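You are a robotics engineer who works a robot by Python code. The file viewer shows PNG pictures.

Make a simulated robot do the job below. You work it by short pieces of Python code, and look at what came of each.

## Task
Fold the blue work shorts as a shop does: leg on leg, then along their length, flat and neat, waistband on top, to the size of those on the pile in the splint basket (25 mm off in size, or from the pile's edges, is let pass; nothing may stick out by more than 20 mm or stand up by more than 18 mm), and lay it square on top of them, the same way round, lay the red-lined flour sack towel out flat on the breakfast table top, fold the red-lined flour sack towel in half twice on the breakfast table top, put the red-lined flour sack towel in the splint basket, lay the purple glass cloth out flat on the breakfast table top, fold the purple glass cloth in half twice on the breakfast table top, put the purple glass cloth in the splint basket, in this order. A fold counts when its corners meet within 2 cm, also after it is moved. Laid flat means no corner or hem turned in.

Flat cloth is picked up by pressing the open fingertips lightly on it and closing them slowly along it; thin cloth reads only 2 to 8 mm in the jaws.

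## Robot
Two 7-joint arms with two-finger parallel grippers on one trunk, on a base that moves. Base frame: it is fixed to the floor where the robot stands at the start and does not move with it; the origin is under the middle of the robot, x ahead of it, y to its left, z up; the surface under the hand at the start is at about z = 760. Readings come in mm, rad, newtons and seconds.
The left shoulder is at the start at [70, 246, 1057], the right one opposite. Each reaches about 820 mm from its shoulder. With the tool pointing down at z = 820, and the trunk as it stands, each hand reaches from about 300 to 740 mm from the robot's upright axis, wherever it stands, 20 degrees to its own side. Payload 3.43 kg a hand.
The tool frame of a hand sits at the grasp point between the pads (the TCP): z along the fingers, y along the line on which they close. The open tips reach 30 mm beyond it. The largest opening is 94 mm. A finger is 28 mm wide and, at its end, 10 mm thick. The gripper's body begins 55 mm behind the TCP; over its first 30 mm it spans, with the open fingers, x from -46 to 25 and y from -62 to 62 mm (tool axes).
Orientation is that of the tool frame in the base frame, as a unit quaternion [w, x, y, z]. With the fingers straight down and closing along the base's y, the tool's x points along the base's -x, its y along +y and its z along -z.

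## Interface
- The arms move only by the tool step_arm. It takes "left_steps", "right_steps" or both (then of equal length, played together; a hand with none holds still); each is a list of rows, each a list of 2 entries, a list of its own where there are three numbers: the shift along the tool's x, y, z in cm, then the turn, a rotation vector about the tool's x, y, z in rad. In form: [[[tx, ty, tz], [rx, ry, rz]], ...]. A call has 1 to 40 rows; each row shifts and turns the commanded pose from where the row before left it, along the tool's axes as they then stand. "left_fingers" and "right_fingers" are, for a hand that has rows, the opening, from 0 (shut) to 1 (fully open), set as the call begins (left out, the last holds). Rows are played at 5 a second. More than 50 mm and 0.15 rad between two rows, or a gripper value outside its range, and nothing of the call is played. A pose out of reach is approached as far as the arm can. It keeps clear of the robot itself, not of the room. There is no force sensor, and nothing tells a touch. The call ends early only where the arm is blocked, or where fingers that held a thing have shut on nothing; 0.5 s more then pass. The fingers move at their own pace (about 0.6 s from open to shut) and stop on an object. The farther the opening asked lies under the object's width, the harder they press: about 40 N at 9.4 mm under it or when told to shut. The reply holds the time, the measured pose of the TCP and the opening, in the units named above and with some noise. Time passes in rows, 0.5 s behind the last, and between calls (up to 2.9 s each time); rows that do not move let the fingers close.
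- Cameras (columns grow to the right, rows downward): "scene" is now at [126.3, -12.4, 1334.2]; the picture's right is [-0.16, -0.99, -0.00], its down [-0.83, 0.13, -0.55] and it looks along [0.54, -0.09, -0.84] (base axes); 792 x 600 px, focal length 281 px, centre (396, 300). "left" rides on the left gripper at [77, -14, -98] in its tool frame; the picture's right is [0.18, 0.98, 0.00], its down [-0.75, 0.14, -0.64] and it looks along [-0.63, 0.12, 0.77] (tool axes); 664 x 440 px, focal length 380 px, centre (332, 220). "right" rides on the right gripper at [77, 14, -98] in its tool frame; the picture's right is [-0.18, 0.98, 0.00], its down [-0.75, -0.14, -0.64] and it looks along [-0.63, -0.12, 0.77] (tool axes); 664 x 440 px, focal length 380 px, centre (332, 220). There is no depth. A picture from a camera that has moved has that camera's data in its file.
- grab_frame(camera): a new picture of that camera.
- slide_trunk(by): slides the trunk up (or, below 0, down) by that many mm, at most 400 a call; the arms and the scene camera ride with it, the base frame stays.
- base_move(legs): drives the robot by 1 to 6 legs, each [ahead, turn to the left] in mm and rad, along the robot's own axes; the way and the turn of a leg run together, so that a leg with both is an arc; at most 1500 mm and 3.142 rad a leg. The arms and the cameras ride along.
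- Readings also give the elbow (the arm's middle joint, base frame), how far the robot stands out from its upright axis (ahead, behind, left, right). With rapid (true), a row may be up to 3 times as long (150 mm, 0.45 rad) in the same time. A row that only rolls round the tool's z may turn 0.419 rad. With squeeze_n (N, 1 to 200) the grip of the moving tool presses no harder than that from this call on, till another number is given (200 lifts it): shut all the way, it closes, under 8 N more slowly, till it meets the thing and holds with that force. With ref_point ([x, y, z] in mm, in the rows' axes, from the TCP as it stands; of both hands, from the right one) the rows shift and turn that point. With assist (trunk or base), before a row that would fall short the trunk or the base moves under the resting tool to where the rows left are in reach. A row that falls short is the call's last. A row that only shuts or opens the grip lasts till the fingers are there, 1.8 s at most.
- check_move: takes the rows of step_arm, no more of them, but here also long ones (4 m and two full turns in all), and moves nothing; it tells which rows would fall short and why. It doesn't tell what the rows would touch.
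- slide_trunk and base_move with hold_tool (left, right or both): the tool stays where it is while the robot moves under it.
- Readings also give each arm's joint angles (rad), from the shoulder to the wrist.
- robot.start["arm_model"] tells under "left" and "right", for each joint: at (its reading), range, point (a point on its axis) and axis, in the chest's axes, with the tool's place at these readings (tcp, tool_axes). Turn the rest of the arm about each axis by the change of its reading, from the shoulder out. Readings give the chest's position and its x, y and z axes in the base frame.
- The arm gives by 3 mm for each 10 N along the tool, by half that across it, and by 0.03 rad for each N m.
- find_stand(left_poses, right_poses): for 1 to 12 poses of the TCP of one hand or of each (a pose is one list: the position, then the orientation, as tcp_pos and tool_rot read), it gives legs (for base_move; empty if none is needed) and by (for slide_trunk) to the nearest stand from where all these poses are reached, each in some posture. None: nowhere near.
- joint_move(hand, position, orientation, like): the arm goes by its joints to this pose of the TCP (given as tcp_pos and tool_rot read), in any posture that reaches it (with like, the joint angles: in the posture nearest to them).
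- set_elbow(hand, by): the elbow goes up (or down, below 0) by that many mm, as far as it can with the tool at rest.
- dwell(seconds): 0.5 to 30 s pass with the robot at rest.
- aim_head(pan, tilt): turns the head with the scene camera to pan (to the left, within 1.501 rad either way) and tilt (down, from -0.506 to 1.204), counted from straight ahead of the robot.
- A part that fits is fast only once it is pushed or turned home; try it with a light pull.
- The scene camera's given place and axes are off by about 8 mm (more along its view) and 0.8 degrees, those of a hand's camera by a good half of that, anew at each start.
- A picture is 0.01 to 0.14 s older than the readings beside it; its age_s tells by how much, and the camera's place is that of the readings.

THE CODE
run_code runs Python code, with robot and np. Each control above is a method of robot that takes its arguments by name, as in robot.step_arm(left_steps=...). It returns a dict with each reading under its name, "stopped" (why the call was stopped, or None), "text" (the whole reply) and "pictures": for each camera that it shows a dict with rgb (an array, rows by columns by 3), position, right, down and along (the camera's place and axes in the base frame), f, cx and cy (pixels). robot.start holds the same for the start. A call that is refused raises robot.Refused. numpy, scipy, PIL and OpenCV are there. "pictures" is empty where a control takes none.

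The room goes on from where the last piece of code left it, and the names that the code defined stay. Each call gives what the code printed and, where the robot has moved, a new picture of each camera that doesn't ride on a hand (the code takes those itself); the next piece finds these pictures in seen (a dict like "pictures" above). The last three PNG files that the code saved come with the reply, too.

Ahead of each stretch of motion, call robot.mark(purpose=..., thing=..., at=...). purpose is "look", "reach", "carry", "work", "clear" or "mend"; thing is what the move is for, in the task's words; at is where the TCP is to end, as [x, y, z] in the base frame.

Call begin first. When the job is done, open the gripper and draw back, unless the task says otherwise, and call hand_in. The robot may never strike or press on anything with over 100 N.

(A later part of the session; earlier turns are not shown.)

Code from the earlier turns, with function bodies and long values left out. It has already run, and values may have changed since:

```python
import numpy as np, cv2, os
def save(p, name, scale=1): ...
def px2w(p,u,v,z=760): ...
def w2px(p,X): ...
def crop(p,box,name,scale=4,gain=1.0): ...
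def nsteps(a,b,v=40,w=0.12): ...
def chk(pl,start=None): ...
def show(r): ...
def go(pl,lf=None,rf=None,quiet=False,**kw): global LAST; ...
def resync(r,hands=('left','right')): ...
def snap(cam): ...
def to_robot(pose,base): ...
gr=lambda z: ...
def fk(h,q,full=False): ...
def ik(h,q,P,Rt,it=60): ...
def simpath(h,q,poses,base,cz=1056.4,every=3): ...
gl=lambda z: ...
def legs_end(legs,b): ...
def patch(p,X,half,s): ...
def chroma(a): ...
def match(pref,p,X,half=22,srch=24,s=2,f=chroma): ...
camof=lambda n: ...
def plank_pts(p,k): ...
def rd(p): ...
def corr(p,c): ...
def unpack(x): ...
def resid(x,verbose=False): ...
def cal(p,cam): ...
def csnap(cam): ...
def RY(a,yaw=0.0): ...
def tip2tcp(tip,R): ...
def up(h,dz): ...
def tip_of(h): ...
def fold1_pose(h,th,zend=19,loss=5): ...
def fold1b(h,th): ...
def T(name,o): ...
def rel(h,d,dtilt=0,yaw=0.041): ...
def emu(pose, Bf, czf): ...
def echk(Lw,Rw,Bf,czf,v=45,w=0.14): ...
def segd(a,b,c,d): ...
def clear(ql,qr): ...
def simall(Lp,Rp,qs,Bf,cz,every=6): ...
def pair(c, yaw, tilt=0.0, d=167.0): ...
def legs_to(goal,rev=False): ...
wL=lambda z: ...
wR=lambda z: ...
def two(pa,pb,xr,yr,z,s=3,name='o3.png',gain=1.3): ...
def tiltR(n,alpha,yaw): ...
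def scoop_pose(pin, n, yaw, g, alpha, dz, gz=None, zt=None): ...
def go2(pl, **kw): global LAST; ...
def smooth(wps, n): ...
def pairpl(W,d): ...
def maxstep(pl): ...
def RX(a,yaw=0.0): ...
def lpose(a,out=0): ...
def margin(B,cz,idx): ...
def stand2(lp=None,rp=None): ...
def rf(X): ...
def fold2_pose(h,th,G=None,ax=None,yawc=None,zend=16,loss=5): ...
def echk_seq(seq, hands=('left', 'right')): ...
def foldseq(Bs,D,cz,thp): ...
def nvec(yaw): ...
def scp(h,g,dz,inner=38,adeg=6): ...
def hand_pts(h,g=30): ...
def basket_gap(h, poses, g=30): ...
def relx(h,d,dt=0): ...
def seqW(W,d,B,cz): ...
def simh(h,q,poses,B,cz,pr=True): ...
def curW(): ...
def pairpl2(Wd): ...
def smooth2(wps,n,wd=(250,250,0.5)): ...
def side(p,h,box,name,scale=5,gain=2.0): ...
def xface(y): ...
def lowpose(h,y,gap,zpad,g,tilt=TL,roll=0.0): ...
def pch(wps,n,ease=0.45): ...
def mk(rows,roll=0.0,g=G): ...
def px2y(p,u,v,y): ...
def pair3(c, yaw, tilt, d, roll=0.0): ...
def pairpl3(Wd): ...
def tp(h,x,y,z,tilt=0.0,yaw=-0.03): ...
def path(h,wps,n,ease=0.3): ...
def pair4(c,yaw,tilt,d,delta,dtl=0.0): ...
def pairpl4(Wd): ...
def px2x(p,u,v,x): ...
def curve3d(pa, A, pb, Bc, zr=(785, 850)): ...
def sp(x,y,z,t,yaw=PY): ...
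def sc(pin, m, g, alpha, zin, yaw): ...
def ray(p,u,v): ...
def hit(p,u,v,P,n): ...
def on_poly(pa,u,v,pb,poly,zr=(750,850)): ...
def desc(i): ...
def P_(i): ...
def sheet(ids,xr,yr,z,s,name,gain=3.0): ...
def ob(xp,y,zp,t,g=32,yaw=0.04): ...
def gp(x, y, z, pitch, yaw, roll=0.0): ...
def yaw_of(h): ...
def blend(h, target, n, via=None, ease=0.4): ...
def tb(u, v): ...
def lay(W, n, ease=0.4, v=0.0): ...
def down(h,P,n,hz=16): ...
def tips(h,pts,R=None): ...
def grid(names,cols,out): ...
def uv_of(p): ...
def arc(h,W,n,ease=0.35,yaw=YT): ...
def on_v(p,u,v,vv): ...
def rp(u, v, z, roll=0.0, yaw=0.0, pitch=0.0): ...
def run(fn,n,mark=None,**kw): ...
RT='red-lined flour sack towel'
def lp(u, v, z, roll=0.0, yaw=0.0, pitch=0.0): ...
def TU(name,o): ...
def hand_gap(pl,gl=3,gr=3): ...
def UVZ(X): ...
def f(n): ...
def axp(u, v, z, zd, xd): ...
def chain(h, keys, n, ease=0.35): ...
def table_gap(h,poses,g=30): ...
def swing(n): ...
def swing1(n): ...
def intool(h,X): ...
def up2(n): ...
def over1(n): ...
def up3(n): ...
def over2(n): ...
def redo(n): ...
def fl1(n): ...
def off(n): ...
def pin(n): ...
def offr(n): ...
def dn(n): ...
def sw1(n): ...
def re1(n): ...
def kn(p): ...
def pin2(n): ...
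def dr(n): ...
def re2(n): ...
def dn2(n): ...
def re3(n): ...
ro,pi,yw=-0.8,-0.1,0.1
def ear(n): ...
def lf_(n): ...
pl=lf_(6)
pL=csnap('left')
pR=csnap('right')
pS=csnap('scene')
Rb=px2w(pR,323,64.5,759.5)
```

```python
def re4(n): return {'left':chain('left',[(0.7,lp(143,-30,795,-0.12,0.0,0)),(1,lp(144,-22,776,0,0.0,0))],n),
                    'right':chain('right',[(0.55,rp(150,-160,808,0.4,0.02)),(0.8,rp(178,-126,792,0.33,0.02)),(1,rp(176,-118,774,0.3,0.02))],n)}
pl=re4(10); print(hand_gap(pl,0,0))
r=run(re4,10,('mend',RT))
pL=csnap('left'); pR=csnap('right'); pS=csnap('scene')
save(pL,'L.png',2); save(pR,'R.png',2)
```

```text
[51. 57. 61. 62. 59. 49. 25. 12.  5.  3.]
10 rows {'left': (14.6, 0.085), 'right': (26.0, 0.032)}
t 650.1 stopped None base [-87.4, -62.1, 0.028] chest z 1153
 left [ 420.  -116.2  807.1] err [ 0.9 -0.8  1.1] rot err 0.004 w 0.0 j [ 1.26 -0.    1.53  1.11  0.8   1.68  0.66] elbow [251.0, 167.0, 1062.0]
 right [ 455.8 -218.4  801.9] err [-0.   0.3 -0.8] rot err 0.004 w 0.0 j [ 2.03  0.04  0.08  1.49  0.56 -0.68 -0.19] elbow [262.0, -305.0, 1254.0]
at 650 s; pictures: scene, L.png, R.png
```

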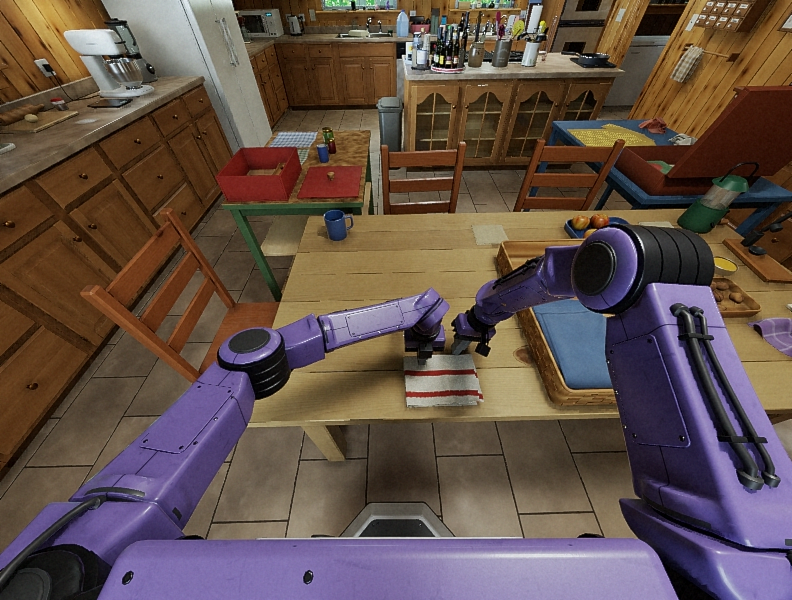

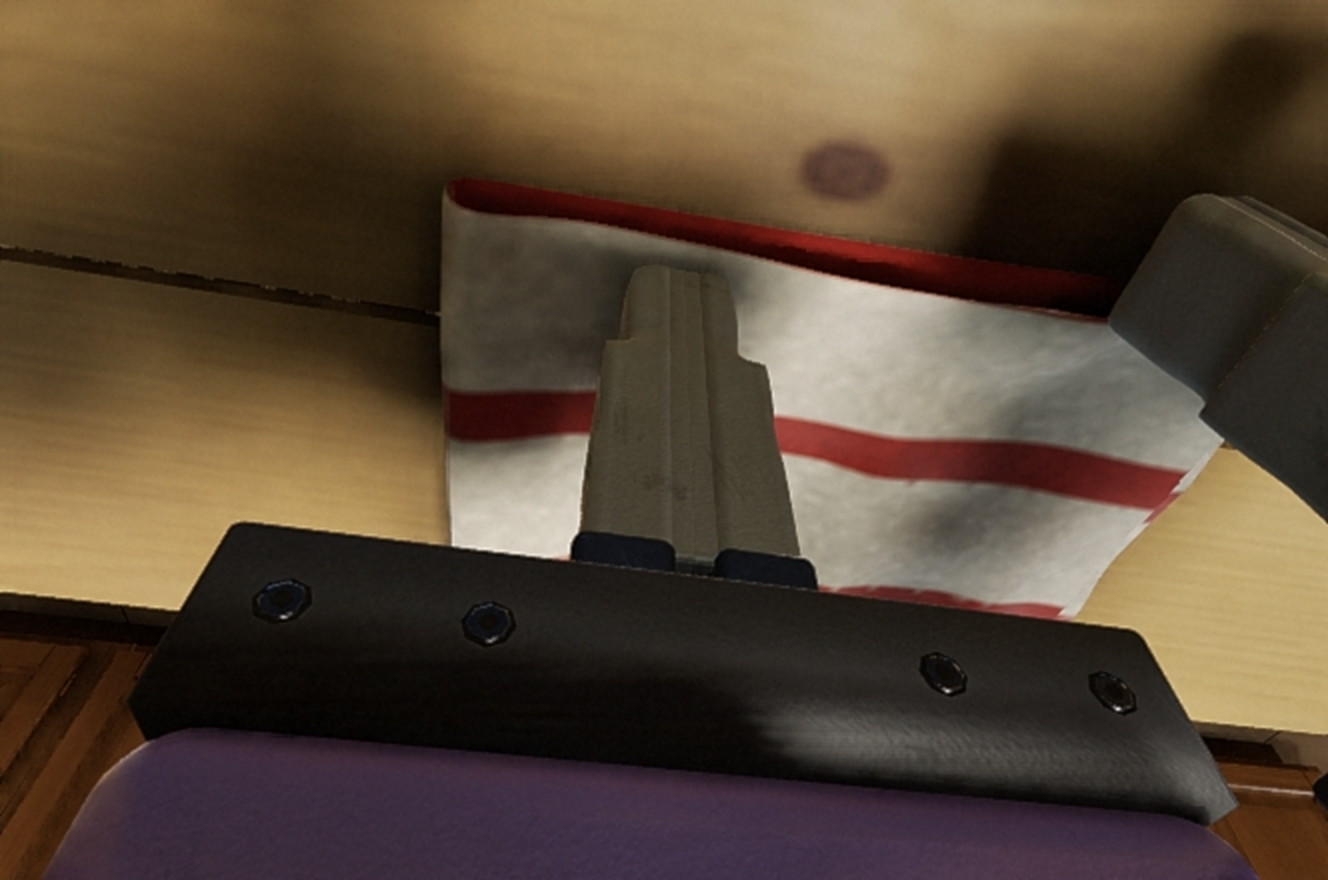

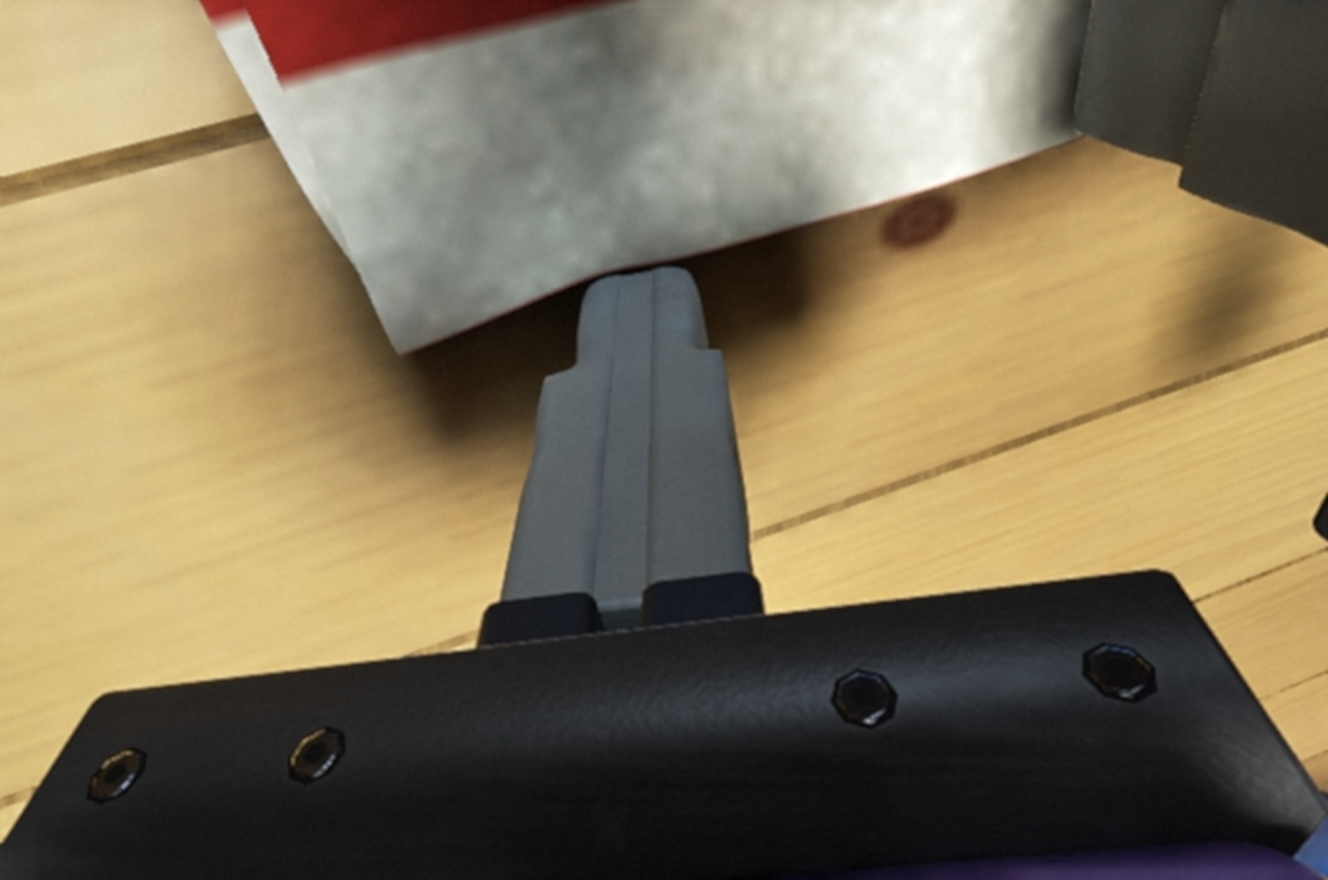

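```python
def dn3(n): return {'right':chain('right',[(0.6,rp(176,-118,767.5,0.42,0.02)),(0.8,rp(174.3,-118,766,0.45,0.02)),(1,rp(174.3,-118,762.4,0.45,0.02))],n),
                    'left':chain('left',[(0.6,lp(144,-22,765,0,0,0)),(1,lp(144,-22,762.0,0,0,0))],n)}
pl=dn3(5); g=hand_gap(pl,0,0); print(g)
r=run(dn3,5,('mend',RT))
r=run(lambda n:{'left':chain('left',[(1,lp(142.5,-7,762.0,0,-0.06,0))],n)},5,('mend',RT))
pL=csnap('left'); pR=csnap('right'); pS=csnap('scene')
save(pL,'L.png',2); save(pR,'R.png',2); crop(pS,(390,335,510,420),'S.png',10,1.1)
```

```text
[ 4.  9. 14. 17. 16.]
5 rows {'right': (3.2, 0.047), 'left': (4.2, 0.0)}
t 651.3 stopped None base [-87.4, -62.1, 0.028] chest z 1153
 left [ 419.6 -116.7  794.2] err [ 0.5 -1.3  2.2] rot err 0.002 w 0.0 j [ 1.23 -0.02  1.52  1.08  0.79  1.65  0.66] elbow [249.0, 163.0, 1056.0]
 right [ 455.  -223.1  792.3] err [ 0.7 -0.1  2.9] rot err 0.003 w 0.0 j [ 1.96  0.2   0.16  1.45  0.58 -0.71 -0.31] elbow [265.0, -348.0, 1234.0]
5 rows {'left': (3.6, 0.014)}
t 652.8 stopped None base [-87.4, -62.1, 0.028] chest z 1153
 left [ 416.8 -102.2  794.2] err [-0.1 -1.7  2.2] rot err 0.010 w 0.0 j [1.24 0.04 1.51 1.16 0.8  1.64 0.62] elbow [250.0, 181.0, 1057.0]
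 right [ 455.1 -223.2  792.2] err [ 0.8 -0.2  2.8] rot err 0.003 w 0.0 j [ 1.96  0.2   0.16  1.45  0.58 -0.71 -0.31] elbow [265.0, -349.0, 1233.0]
at 653 s; pictures: scene, L.png, R.png, S.png
```

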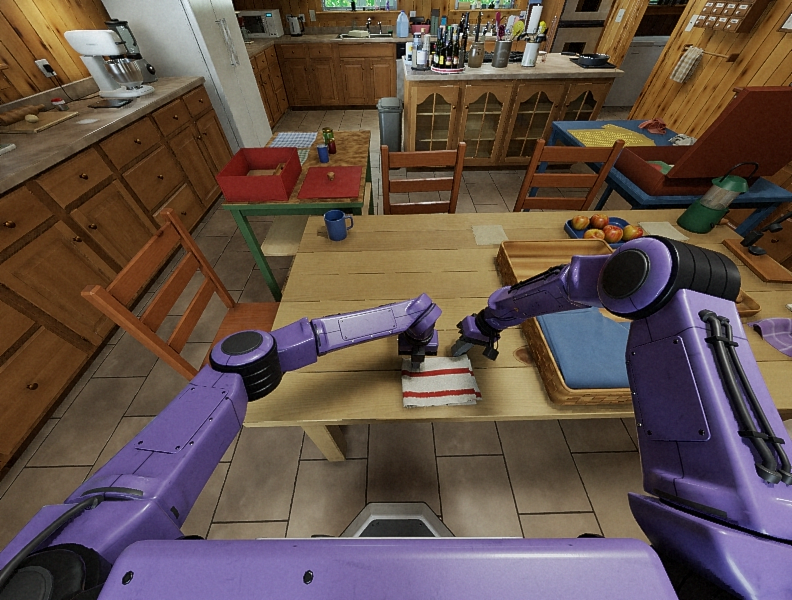

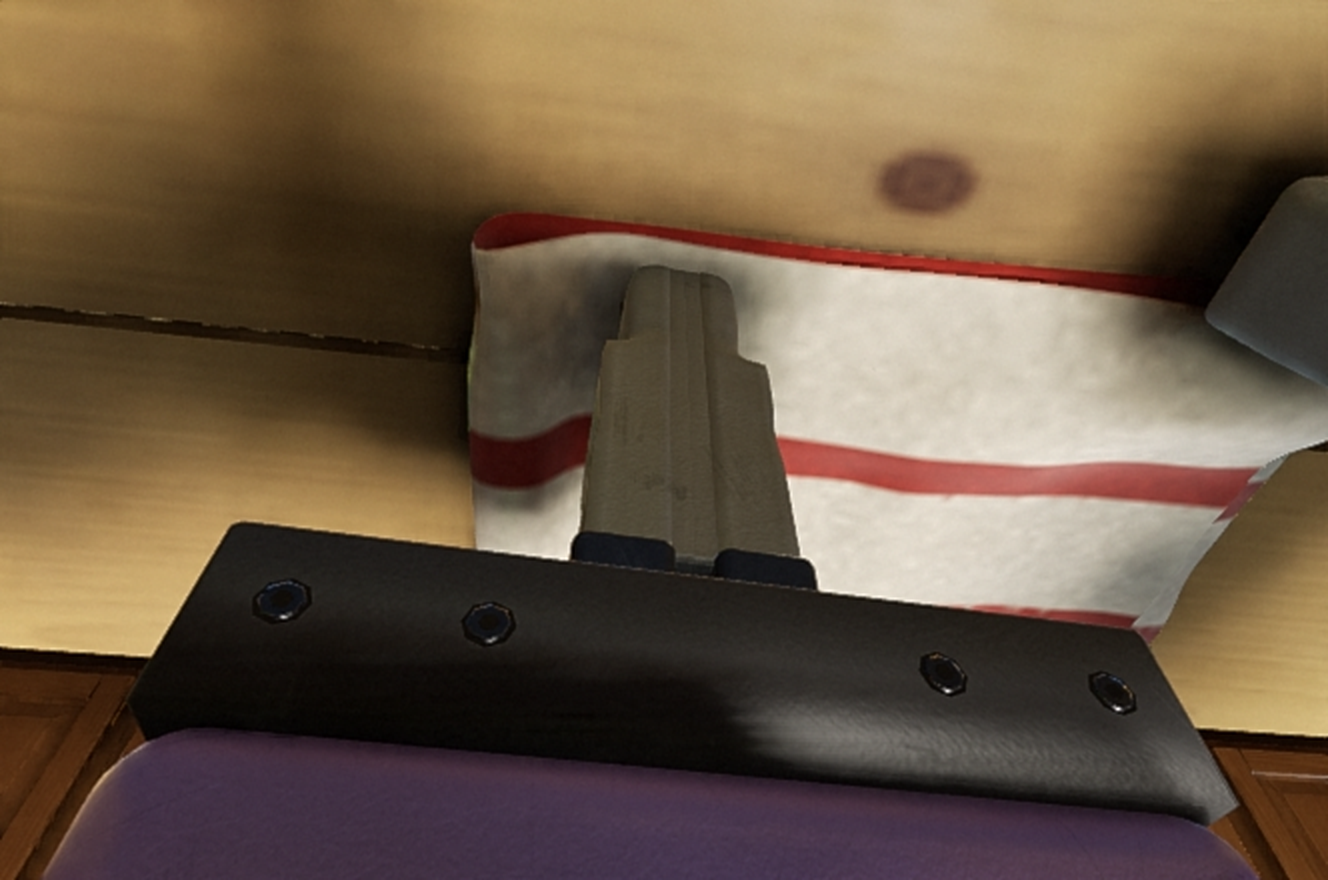

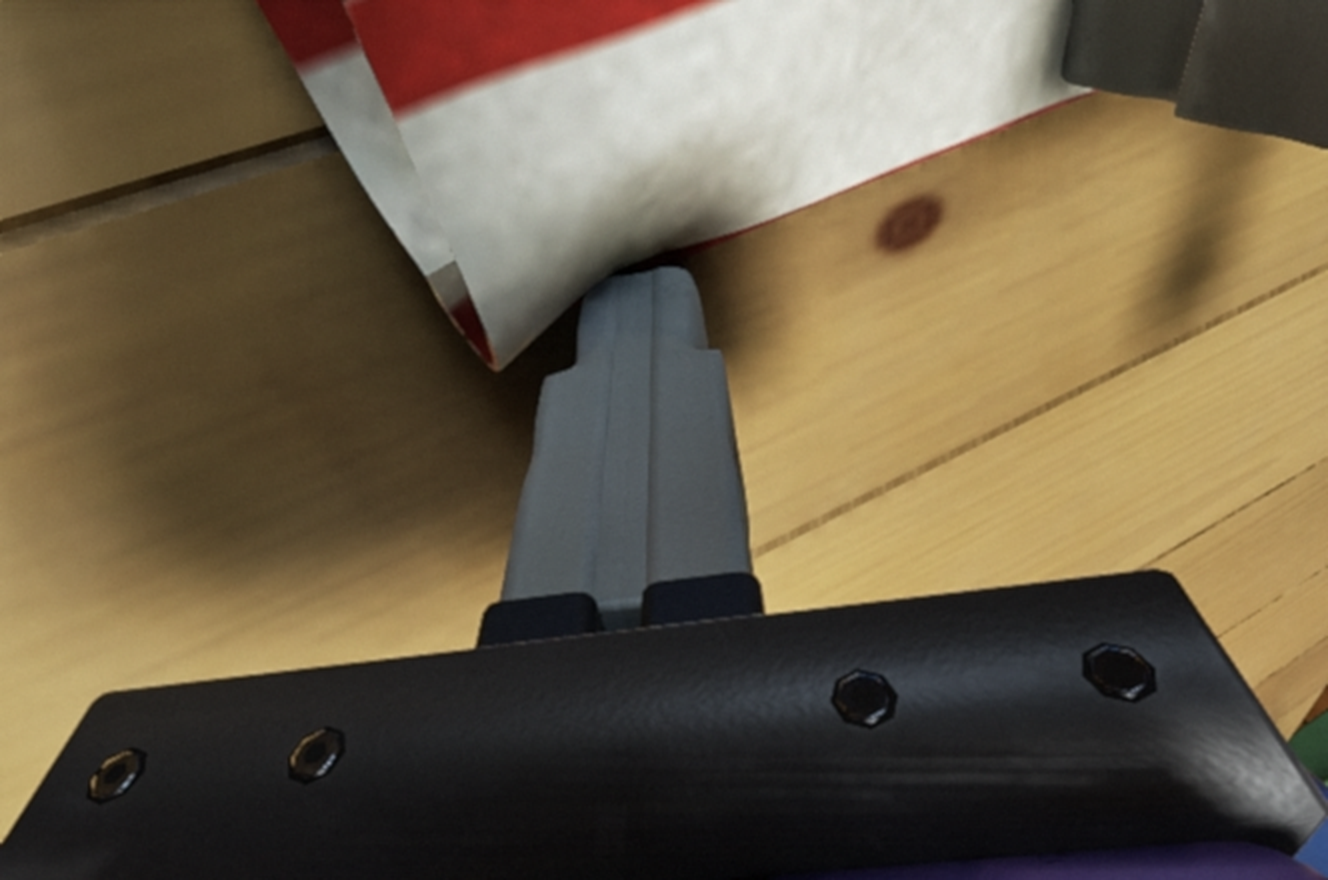

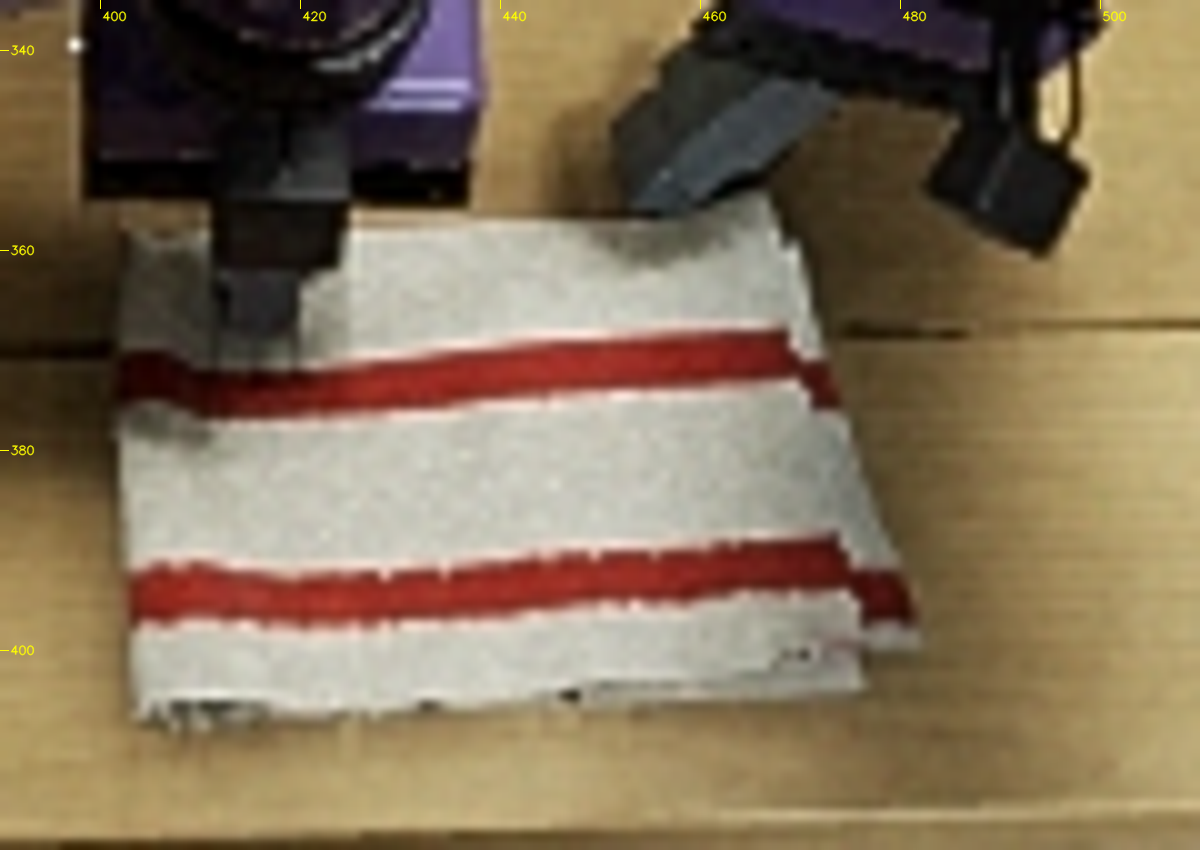

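```python
TU('rib up',[(pR,248.5,185),(pS,466.8,354.7)])
for nm,px,z in [('T',(482,399.5),761),('Rb',(476.5,404),759.5),('B',(476,399.5),768),('fold near',(403.3,406),765),('fold far',(402,358.5),770),('T s4',(474,375.5),762),('B s2',(470.3,372.7),765)]:
    print(nm,np.round(uv_of(px2w(pS,*px,z)),1))
print('T edge',np.round(uv_of(px2w(pR,150,34,762)),1),np.round(uv_of(px2w(pR,213,138,764)),1),'B edge',np.round(uv_of(px2w(pR,198,59,765)),1))
crop(pR,(190,80,400,220),'Rc.png',6,1.5); crop(pS,(395,385,490,412),'S.png',13,1.2)
```

```text
rib up [ 162.3 -148.4  776.6] [1.6 1.6]
T [  41.3 -167.2]
Rb [  30.9 -151.5]
B [  38.9 -150.1]
fold near [27.6 30.9]
fold far [156.4  30.1]
T s4 [ 105.9 -159.9]
B s2 [ 112.6 -150.7]
T edge [ 119.2 -157.6] [ 151.  -152.5] B edge [ 127.6 -148.4]
at 653 s; pictures: Rc.png, S.png
```

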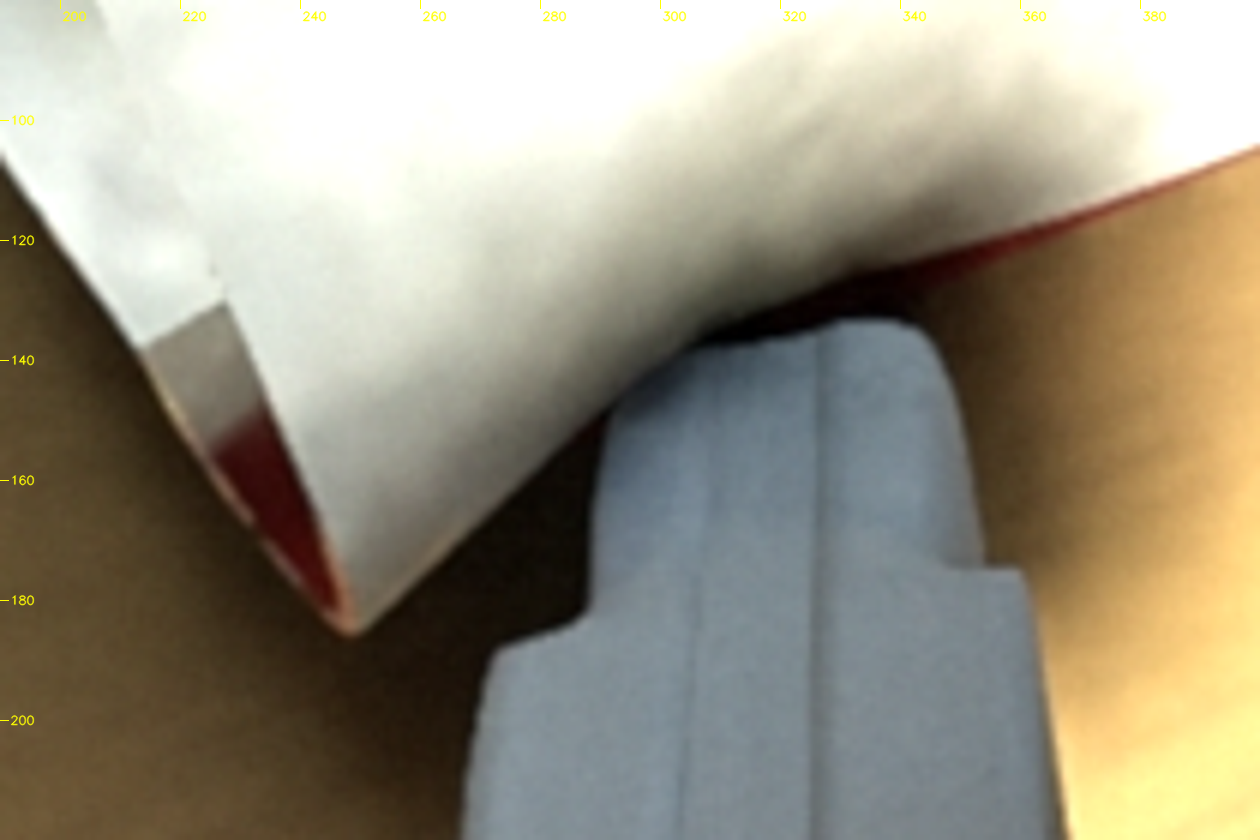

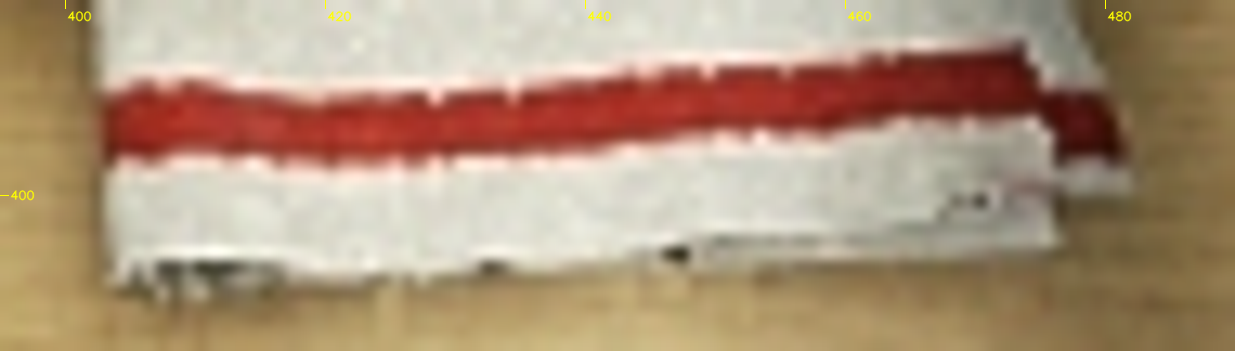

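```python
r=run(lambda n:{'left':chain('left',[(1,lp(140.5,2,762.0,0,-0.13,0))],n)},4,('mend',RT))
pL=csnap('left'); pR=csnap('right'); pS=csnap('scene')
save(pL,'L.png',2); save(pR,'R.png',2); crop(pS,(390,335,510,420),'S.png',10,1.1)
```

```text
4 rows {'left': (2.6, 0.02)}
t 653.9 stopped None base [-87.4, -62.1, 0.028] chest z 1153
 left [414.5 -93.1 794.2] err [-0.  -1.5  2.2] rot err 0.002 w 0.0 j [1.25 0.08 1.5  1.2  0.81 1.64 0.56] elbow [251.0, 190.0, 1059.0]
 right [ 455.  -223.1  792.2] err [ 0.7 -0.1  2.8] rot err 0.003 w 0.0 j [ 1.96  0.2   0.16  1.45  0.58 -0.71 -0.31] elbow [265.0, -349.0, 1233.0]
at 654 s; pictures: scene, L.png, R.png, S.png
```

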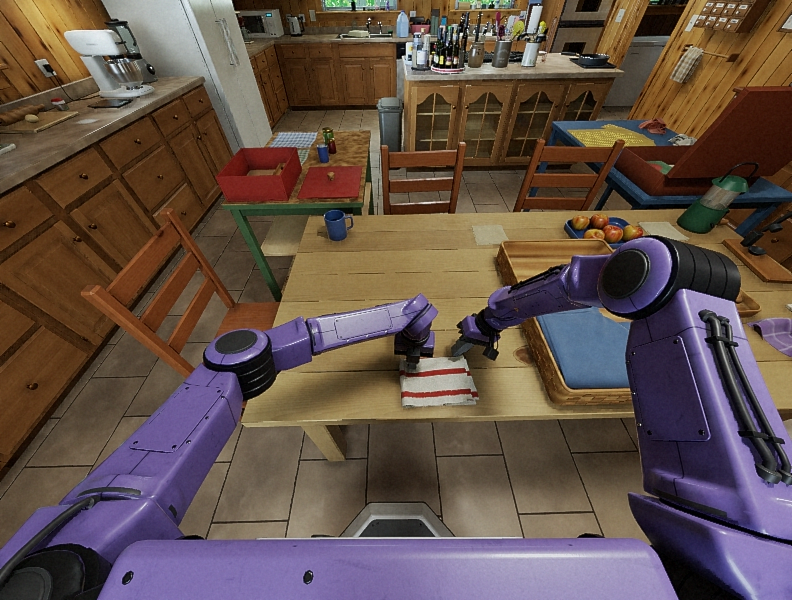

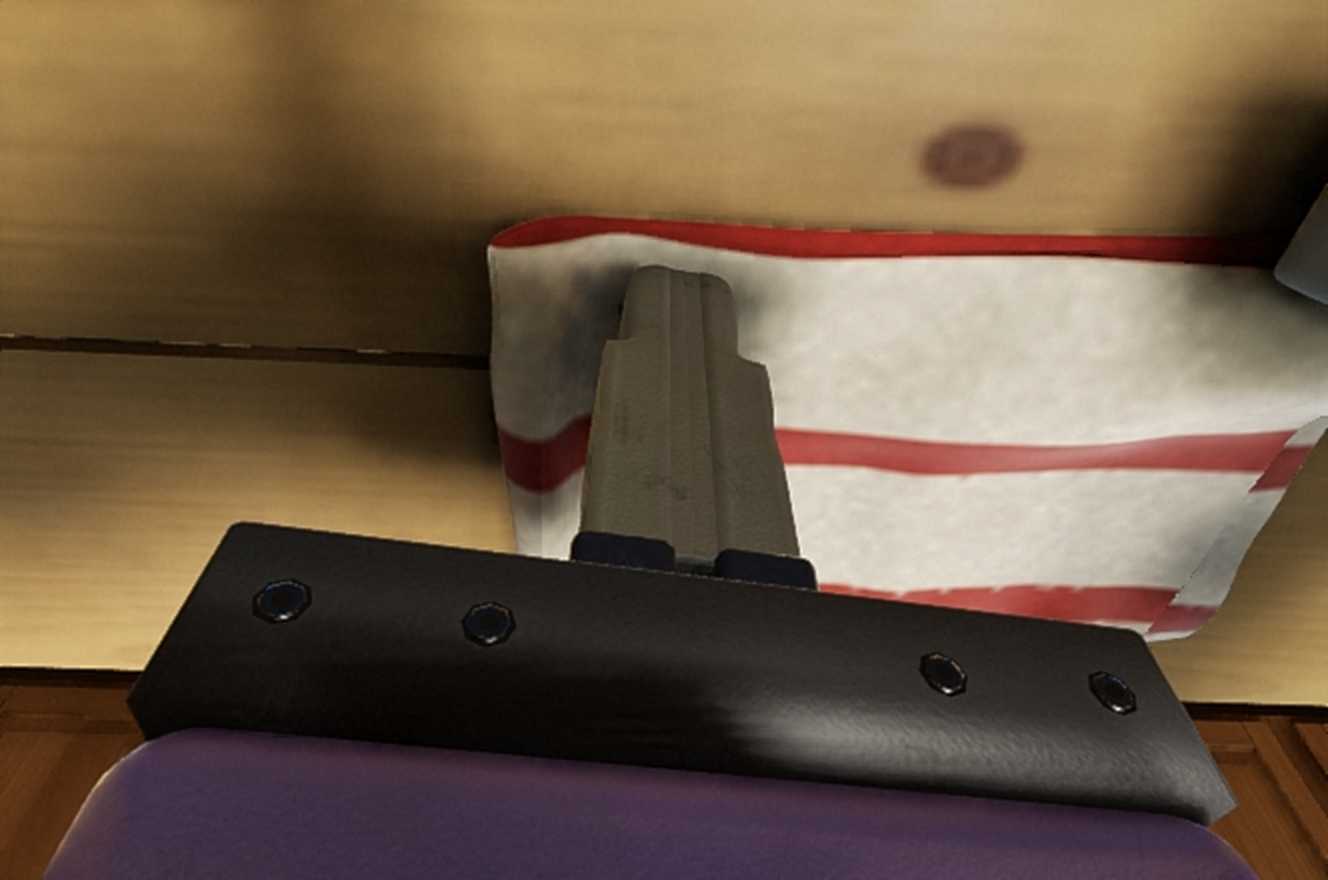

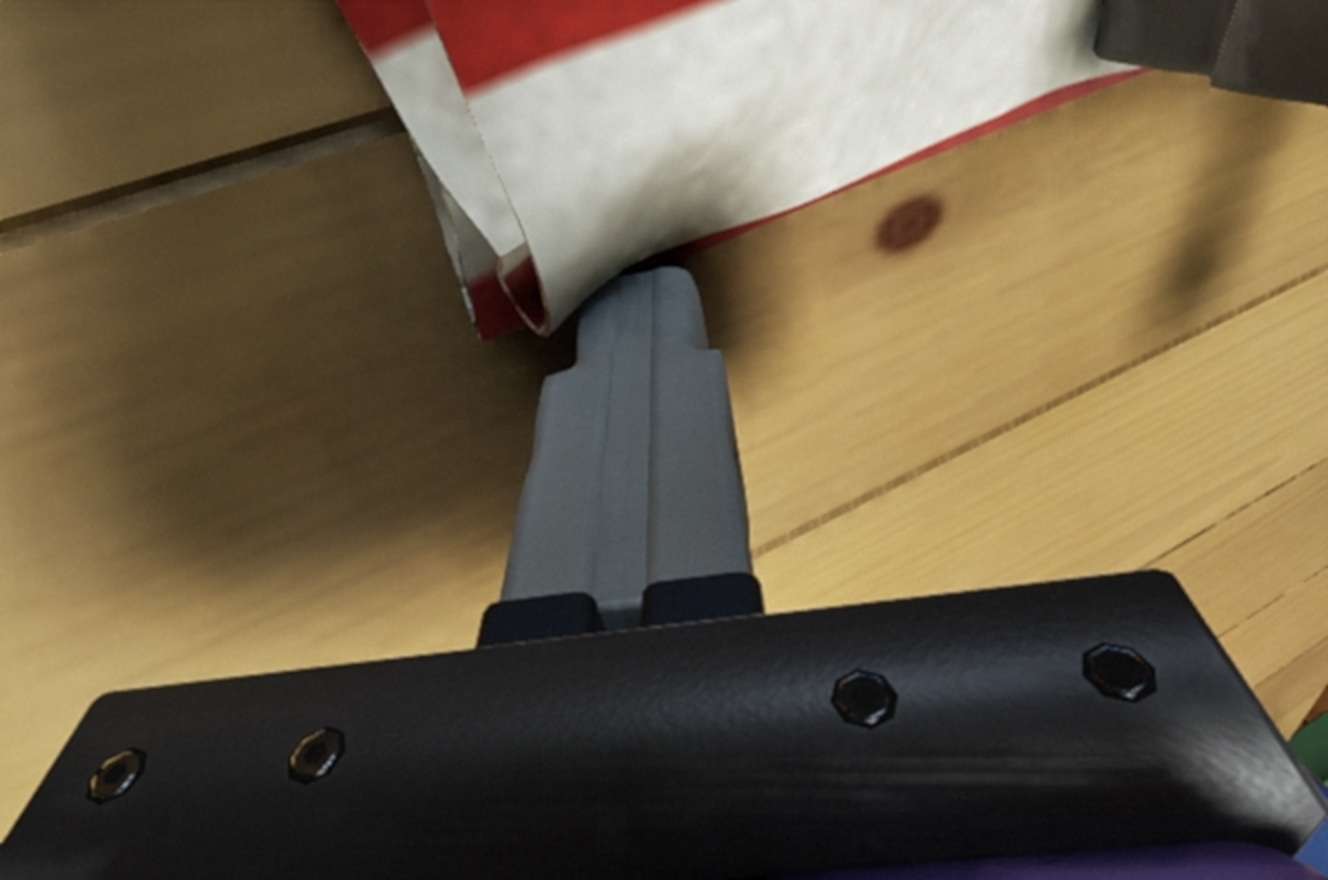

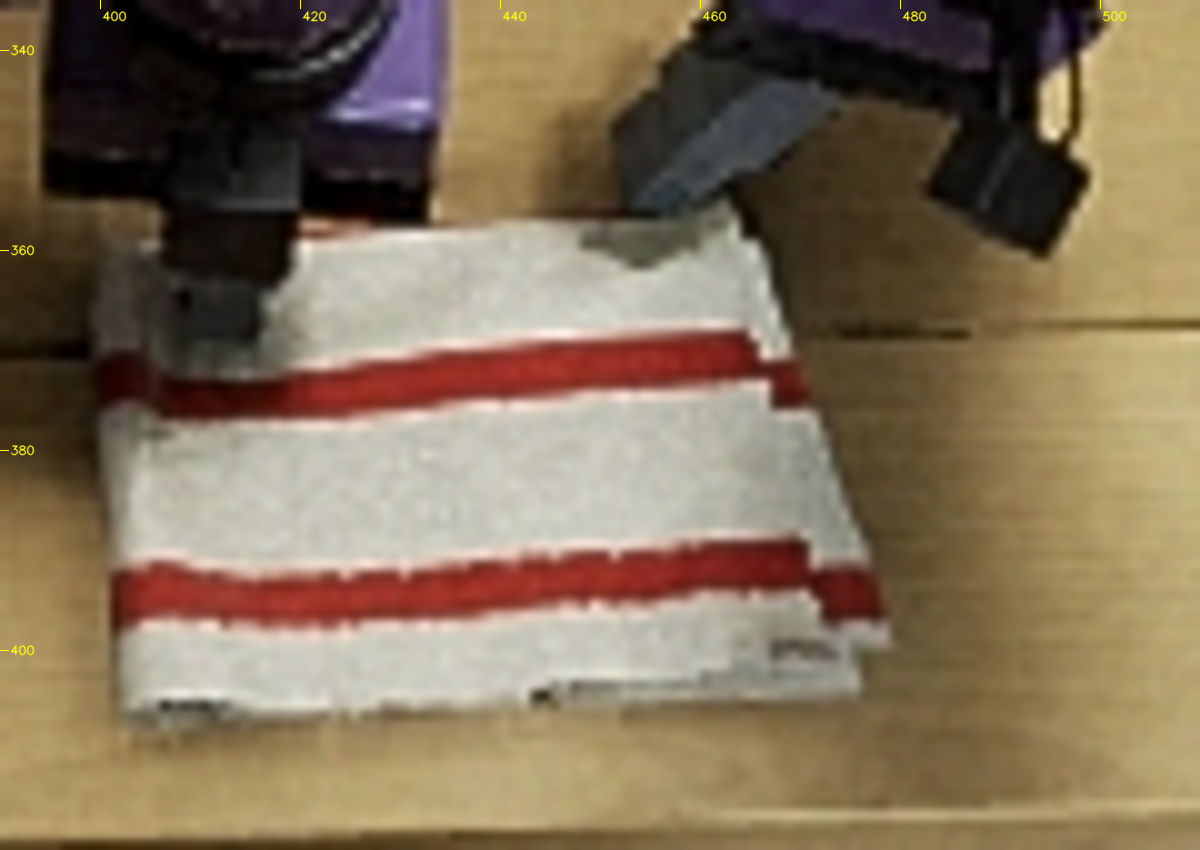

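```python
def re5(n): return {'left':chain('left',[(0.35,lp(140,2,788,0,-0.1,0)),(1,lp(112,-40,805,-0.2,0,0))],n),
                    'right':chain('right',[(0.2,rp(179,-120,773,0.45,0.02)),(0.45,rp(178,-142,806,0.45,0.02)),(1,rp(56,-160,797,0.42,0.02))],n)}
pl=re5(10); g=hand_gap(pl,0,0); print(g)
if g.min()>14:
    r=run(re5,10,('clear',RT))
    pL=csnap('left'); pR=csnap('right'); pS=csnap('scene')
    save(pL,'L.png',2); crop(pR,(230,20,480,180),'Rc.png',5,1.0); crop(pS,(390,335,510,420),'S.png',10,1.1)
```

```text
[38. 39. 43. 57. 67. 70. 70. 65. 59. 53.]
10 rows {'left': (10.1, 0.041), 'right': (29.5, 0.006)}
t 656.5 stopped None base [-87.4, -62.1, 0.028] chest z 1152
 left [ 388.5 -130.2  835.3] err [ 0.8 -1.3  0.9] rot err 0.004 w 0.0 j [1.19 0.15 1.65 1.4  0.78 1.6  0.78] elbow [246.0, 211.0, 1047.0]
 right [ 337.9 -269.9  823.8] err [-0.1 -0.4 -0.6] rot err 0.006 w 0.0 j [ 2.28  0.38  0.03  2.01  0.49 -0.44 -0.56] elbow [216.0, -403.0, 1304.0]
at 657 s; pictures: scene, L.png, Rc.png, S.png
```

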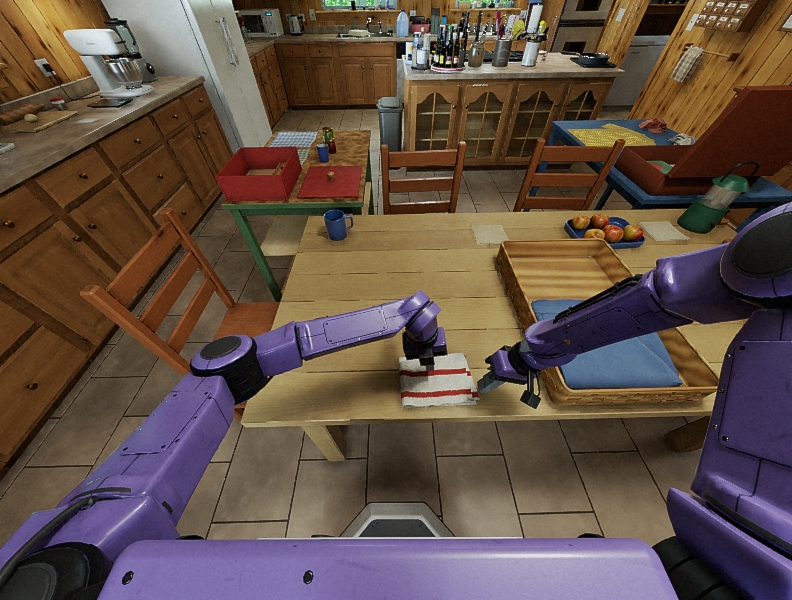

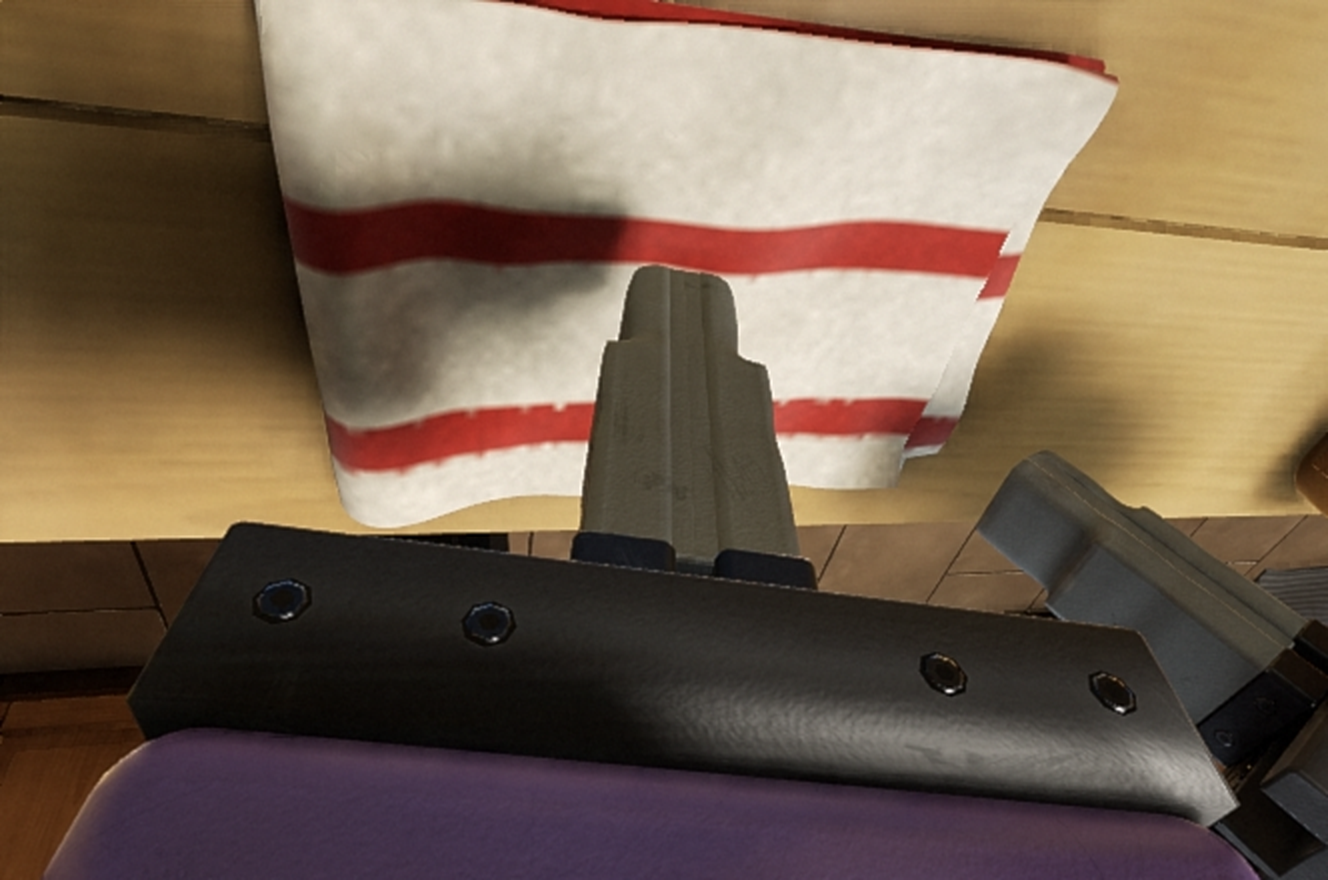

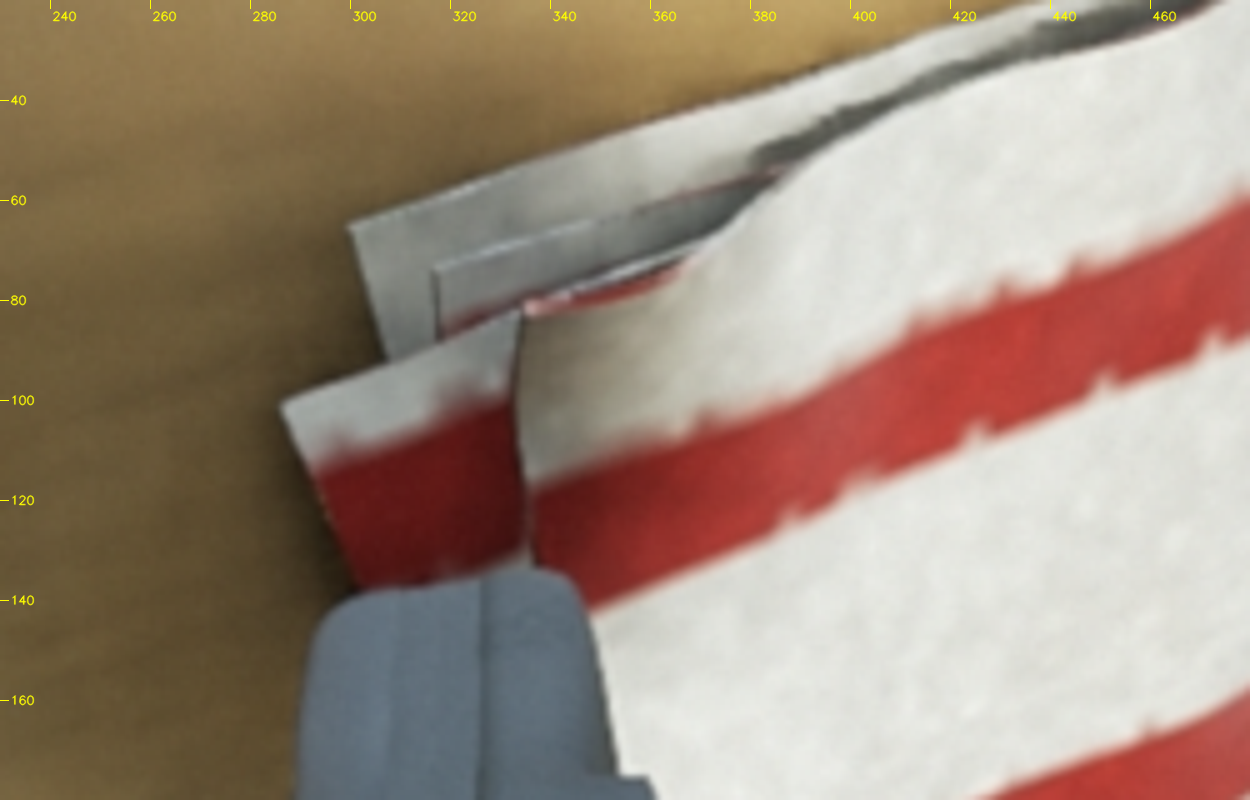

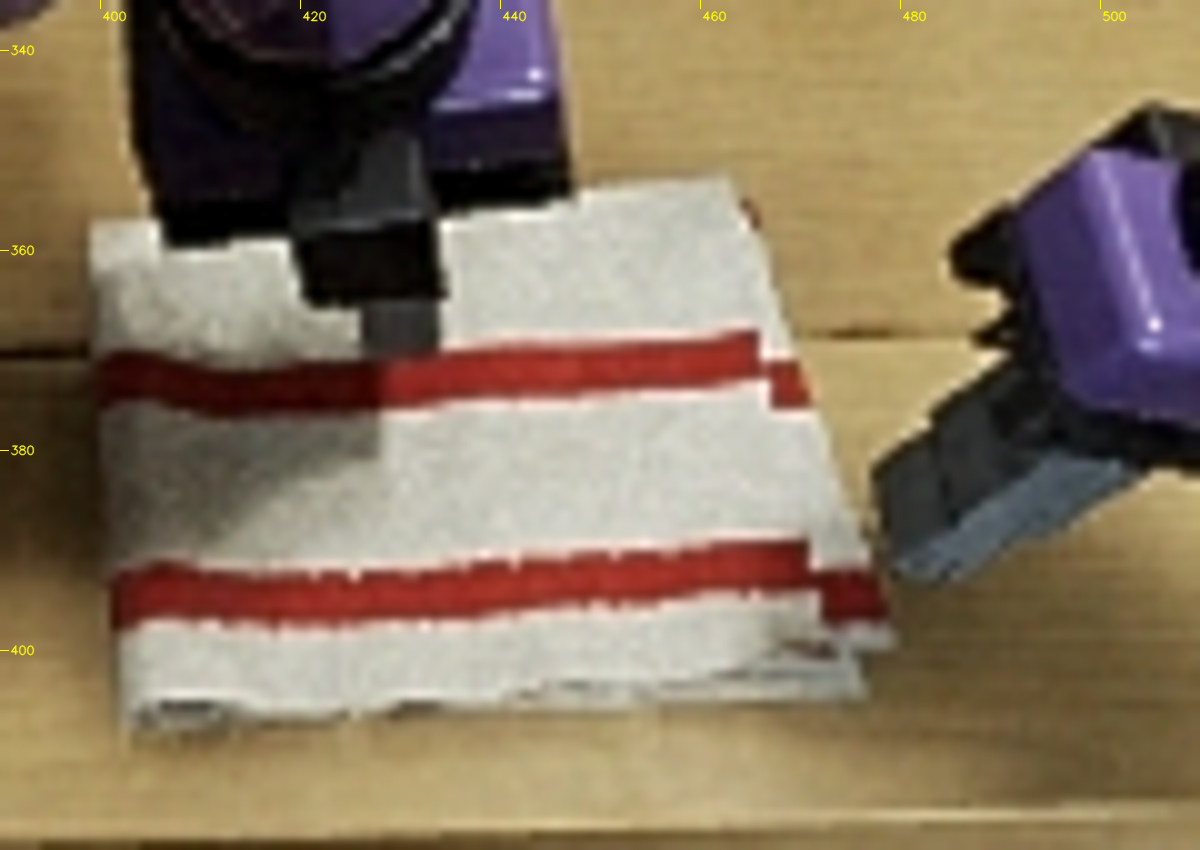

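```python
def pairs(C):
    ks=list(C); 
    for k in ks: print(k,np.round([*uv_of(C[k]),C[k][2]],1))
    print({a+'-'+b:round(float(np.linalg.norm(C[a]-C[b])),1) for i,a in enumerate(ks) for b in ks[i+1:]})
C=dict(T=TU('T',[(pR,286,101),(pL,469,226.5)]),B=TU('B',[(pR,334.5,81),(pL,448,243)]),Rb=px2w(pR,299.5,65.5,759.5),Rt=px2w(pR,317,74,761))
pairs(C)
TU('rib up',[(pL,558,41),(pS,462.7,352.7)]); print('rib low',np.round(uv_of(px2w(pL,551,30,761)),1))
crop(pL,(420,180,500,260),'Lc.png',10,1.0)
```

```text
T [  41.3 -160.3  761.2] [0.3 0.3]
B [  35.7 -141.3  771.7] [0.3 0.3]
T [  41.3 -160.3  761.2]
B [  35.7 -141.3  771.7]
Rb [  29.9 -150.9  759.5]
Rt [  34.8 -144.7  761. ]
{'T-B': 22.4, 'T-Rb': 14.9, 'T-Rt': 16.9, 'B-Rb': 16.6, 'B-Rt': 11.2, 'Rb-Rt': 8.1}
rib up [ 166.2 -137.2  778. ] [0.1 0.1]
rib low [ 167.1 -145.4]
at 657 s; pictures: Lc.png
```

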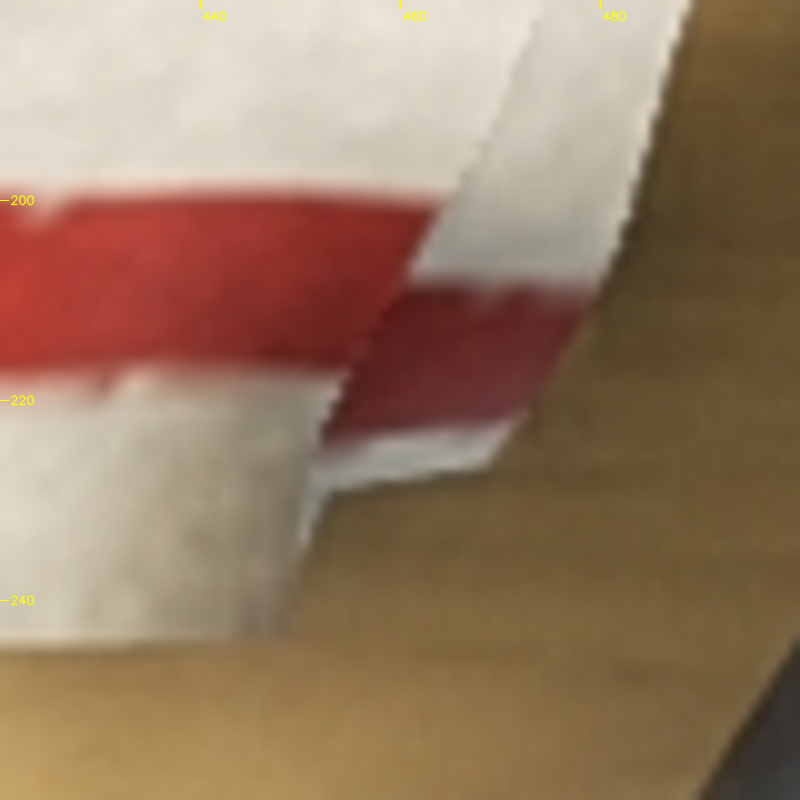

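```python
def wipe(n): return {'right':chain('right',[(0.3,rp(47,-122,790,0.35,0.02)),(0.48,rp(46,-114,771.5,0.3,0.02)),(0.62,rp(47,-122,768.8,0.3,0.02)),(0.88,rp(48,-136,768.6,0.25,0.02)),(1,rp(48,-140,767.3,0.2,0.02))],n,0.2),
                     'left':chain('left',[(0.4,lp(112,-12,805,-0.3,0,0)),(1,lp(112,-12,805,-0.3,0,0))],n)}
pl=wipe(12); g=hand_gap(pl,0,0); print(g)
if g.min()>14:
    r=run(lambda n:{k:wipe(n)[k] for k in ('left','right')},12,('mend',RT))
    pL=csnap('left'); pR=csnap('right'); pS=csnap('scene')
    save(pL,'L.png',2); crop(pR,(230,20,480,180),'Rc.png',5,1.0); crop(pS,(390,335,510,420),'S.png',10,1.1)
```

```text
[47. 44. 42. 43. 44. 43. 49. 53. 56. 58. 58. 57.]
12 rows {'left': (7.7, 0.024), 'right': (12.6, 0.029)}
t 659.3 stopped None base [-87.4, -62.1, 0.028] chest z 1152
 left [386.9 -98.5 834.4] err [ 0.6 -0.5  0.7] rot err 0.001 w 0.0 j [1.13 0.3  1.7  1.54 0.82 1.51 0.78] elbow [233.0, 256.0, 1034.0]
 right [ 328.5 -243.8  796.6] err [-0.3 -0.2 -0.1] rot err 0.005 w 0.0 j [ 2.22  0.08  0.07  2.03  0.51 -0.26 -0.43] elbow [237.0, -316.0, 1303.0]
at 659 s; pictures: scene, L.png, Rc.png, S.png
```

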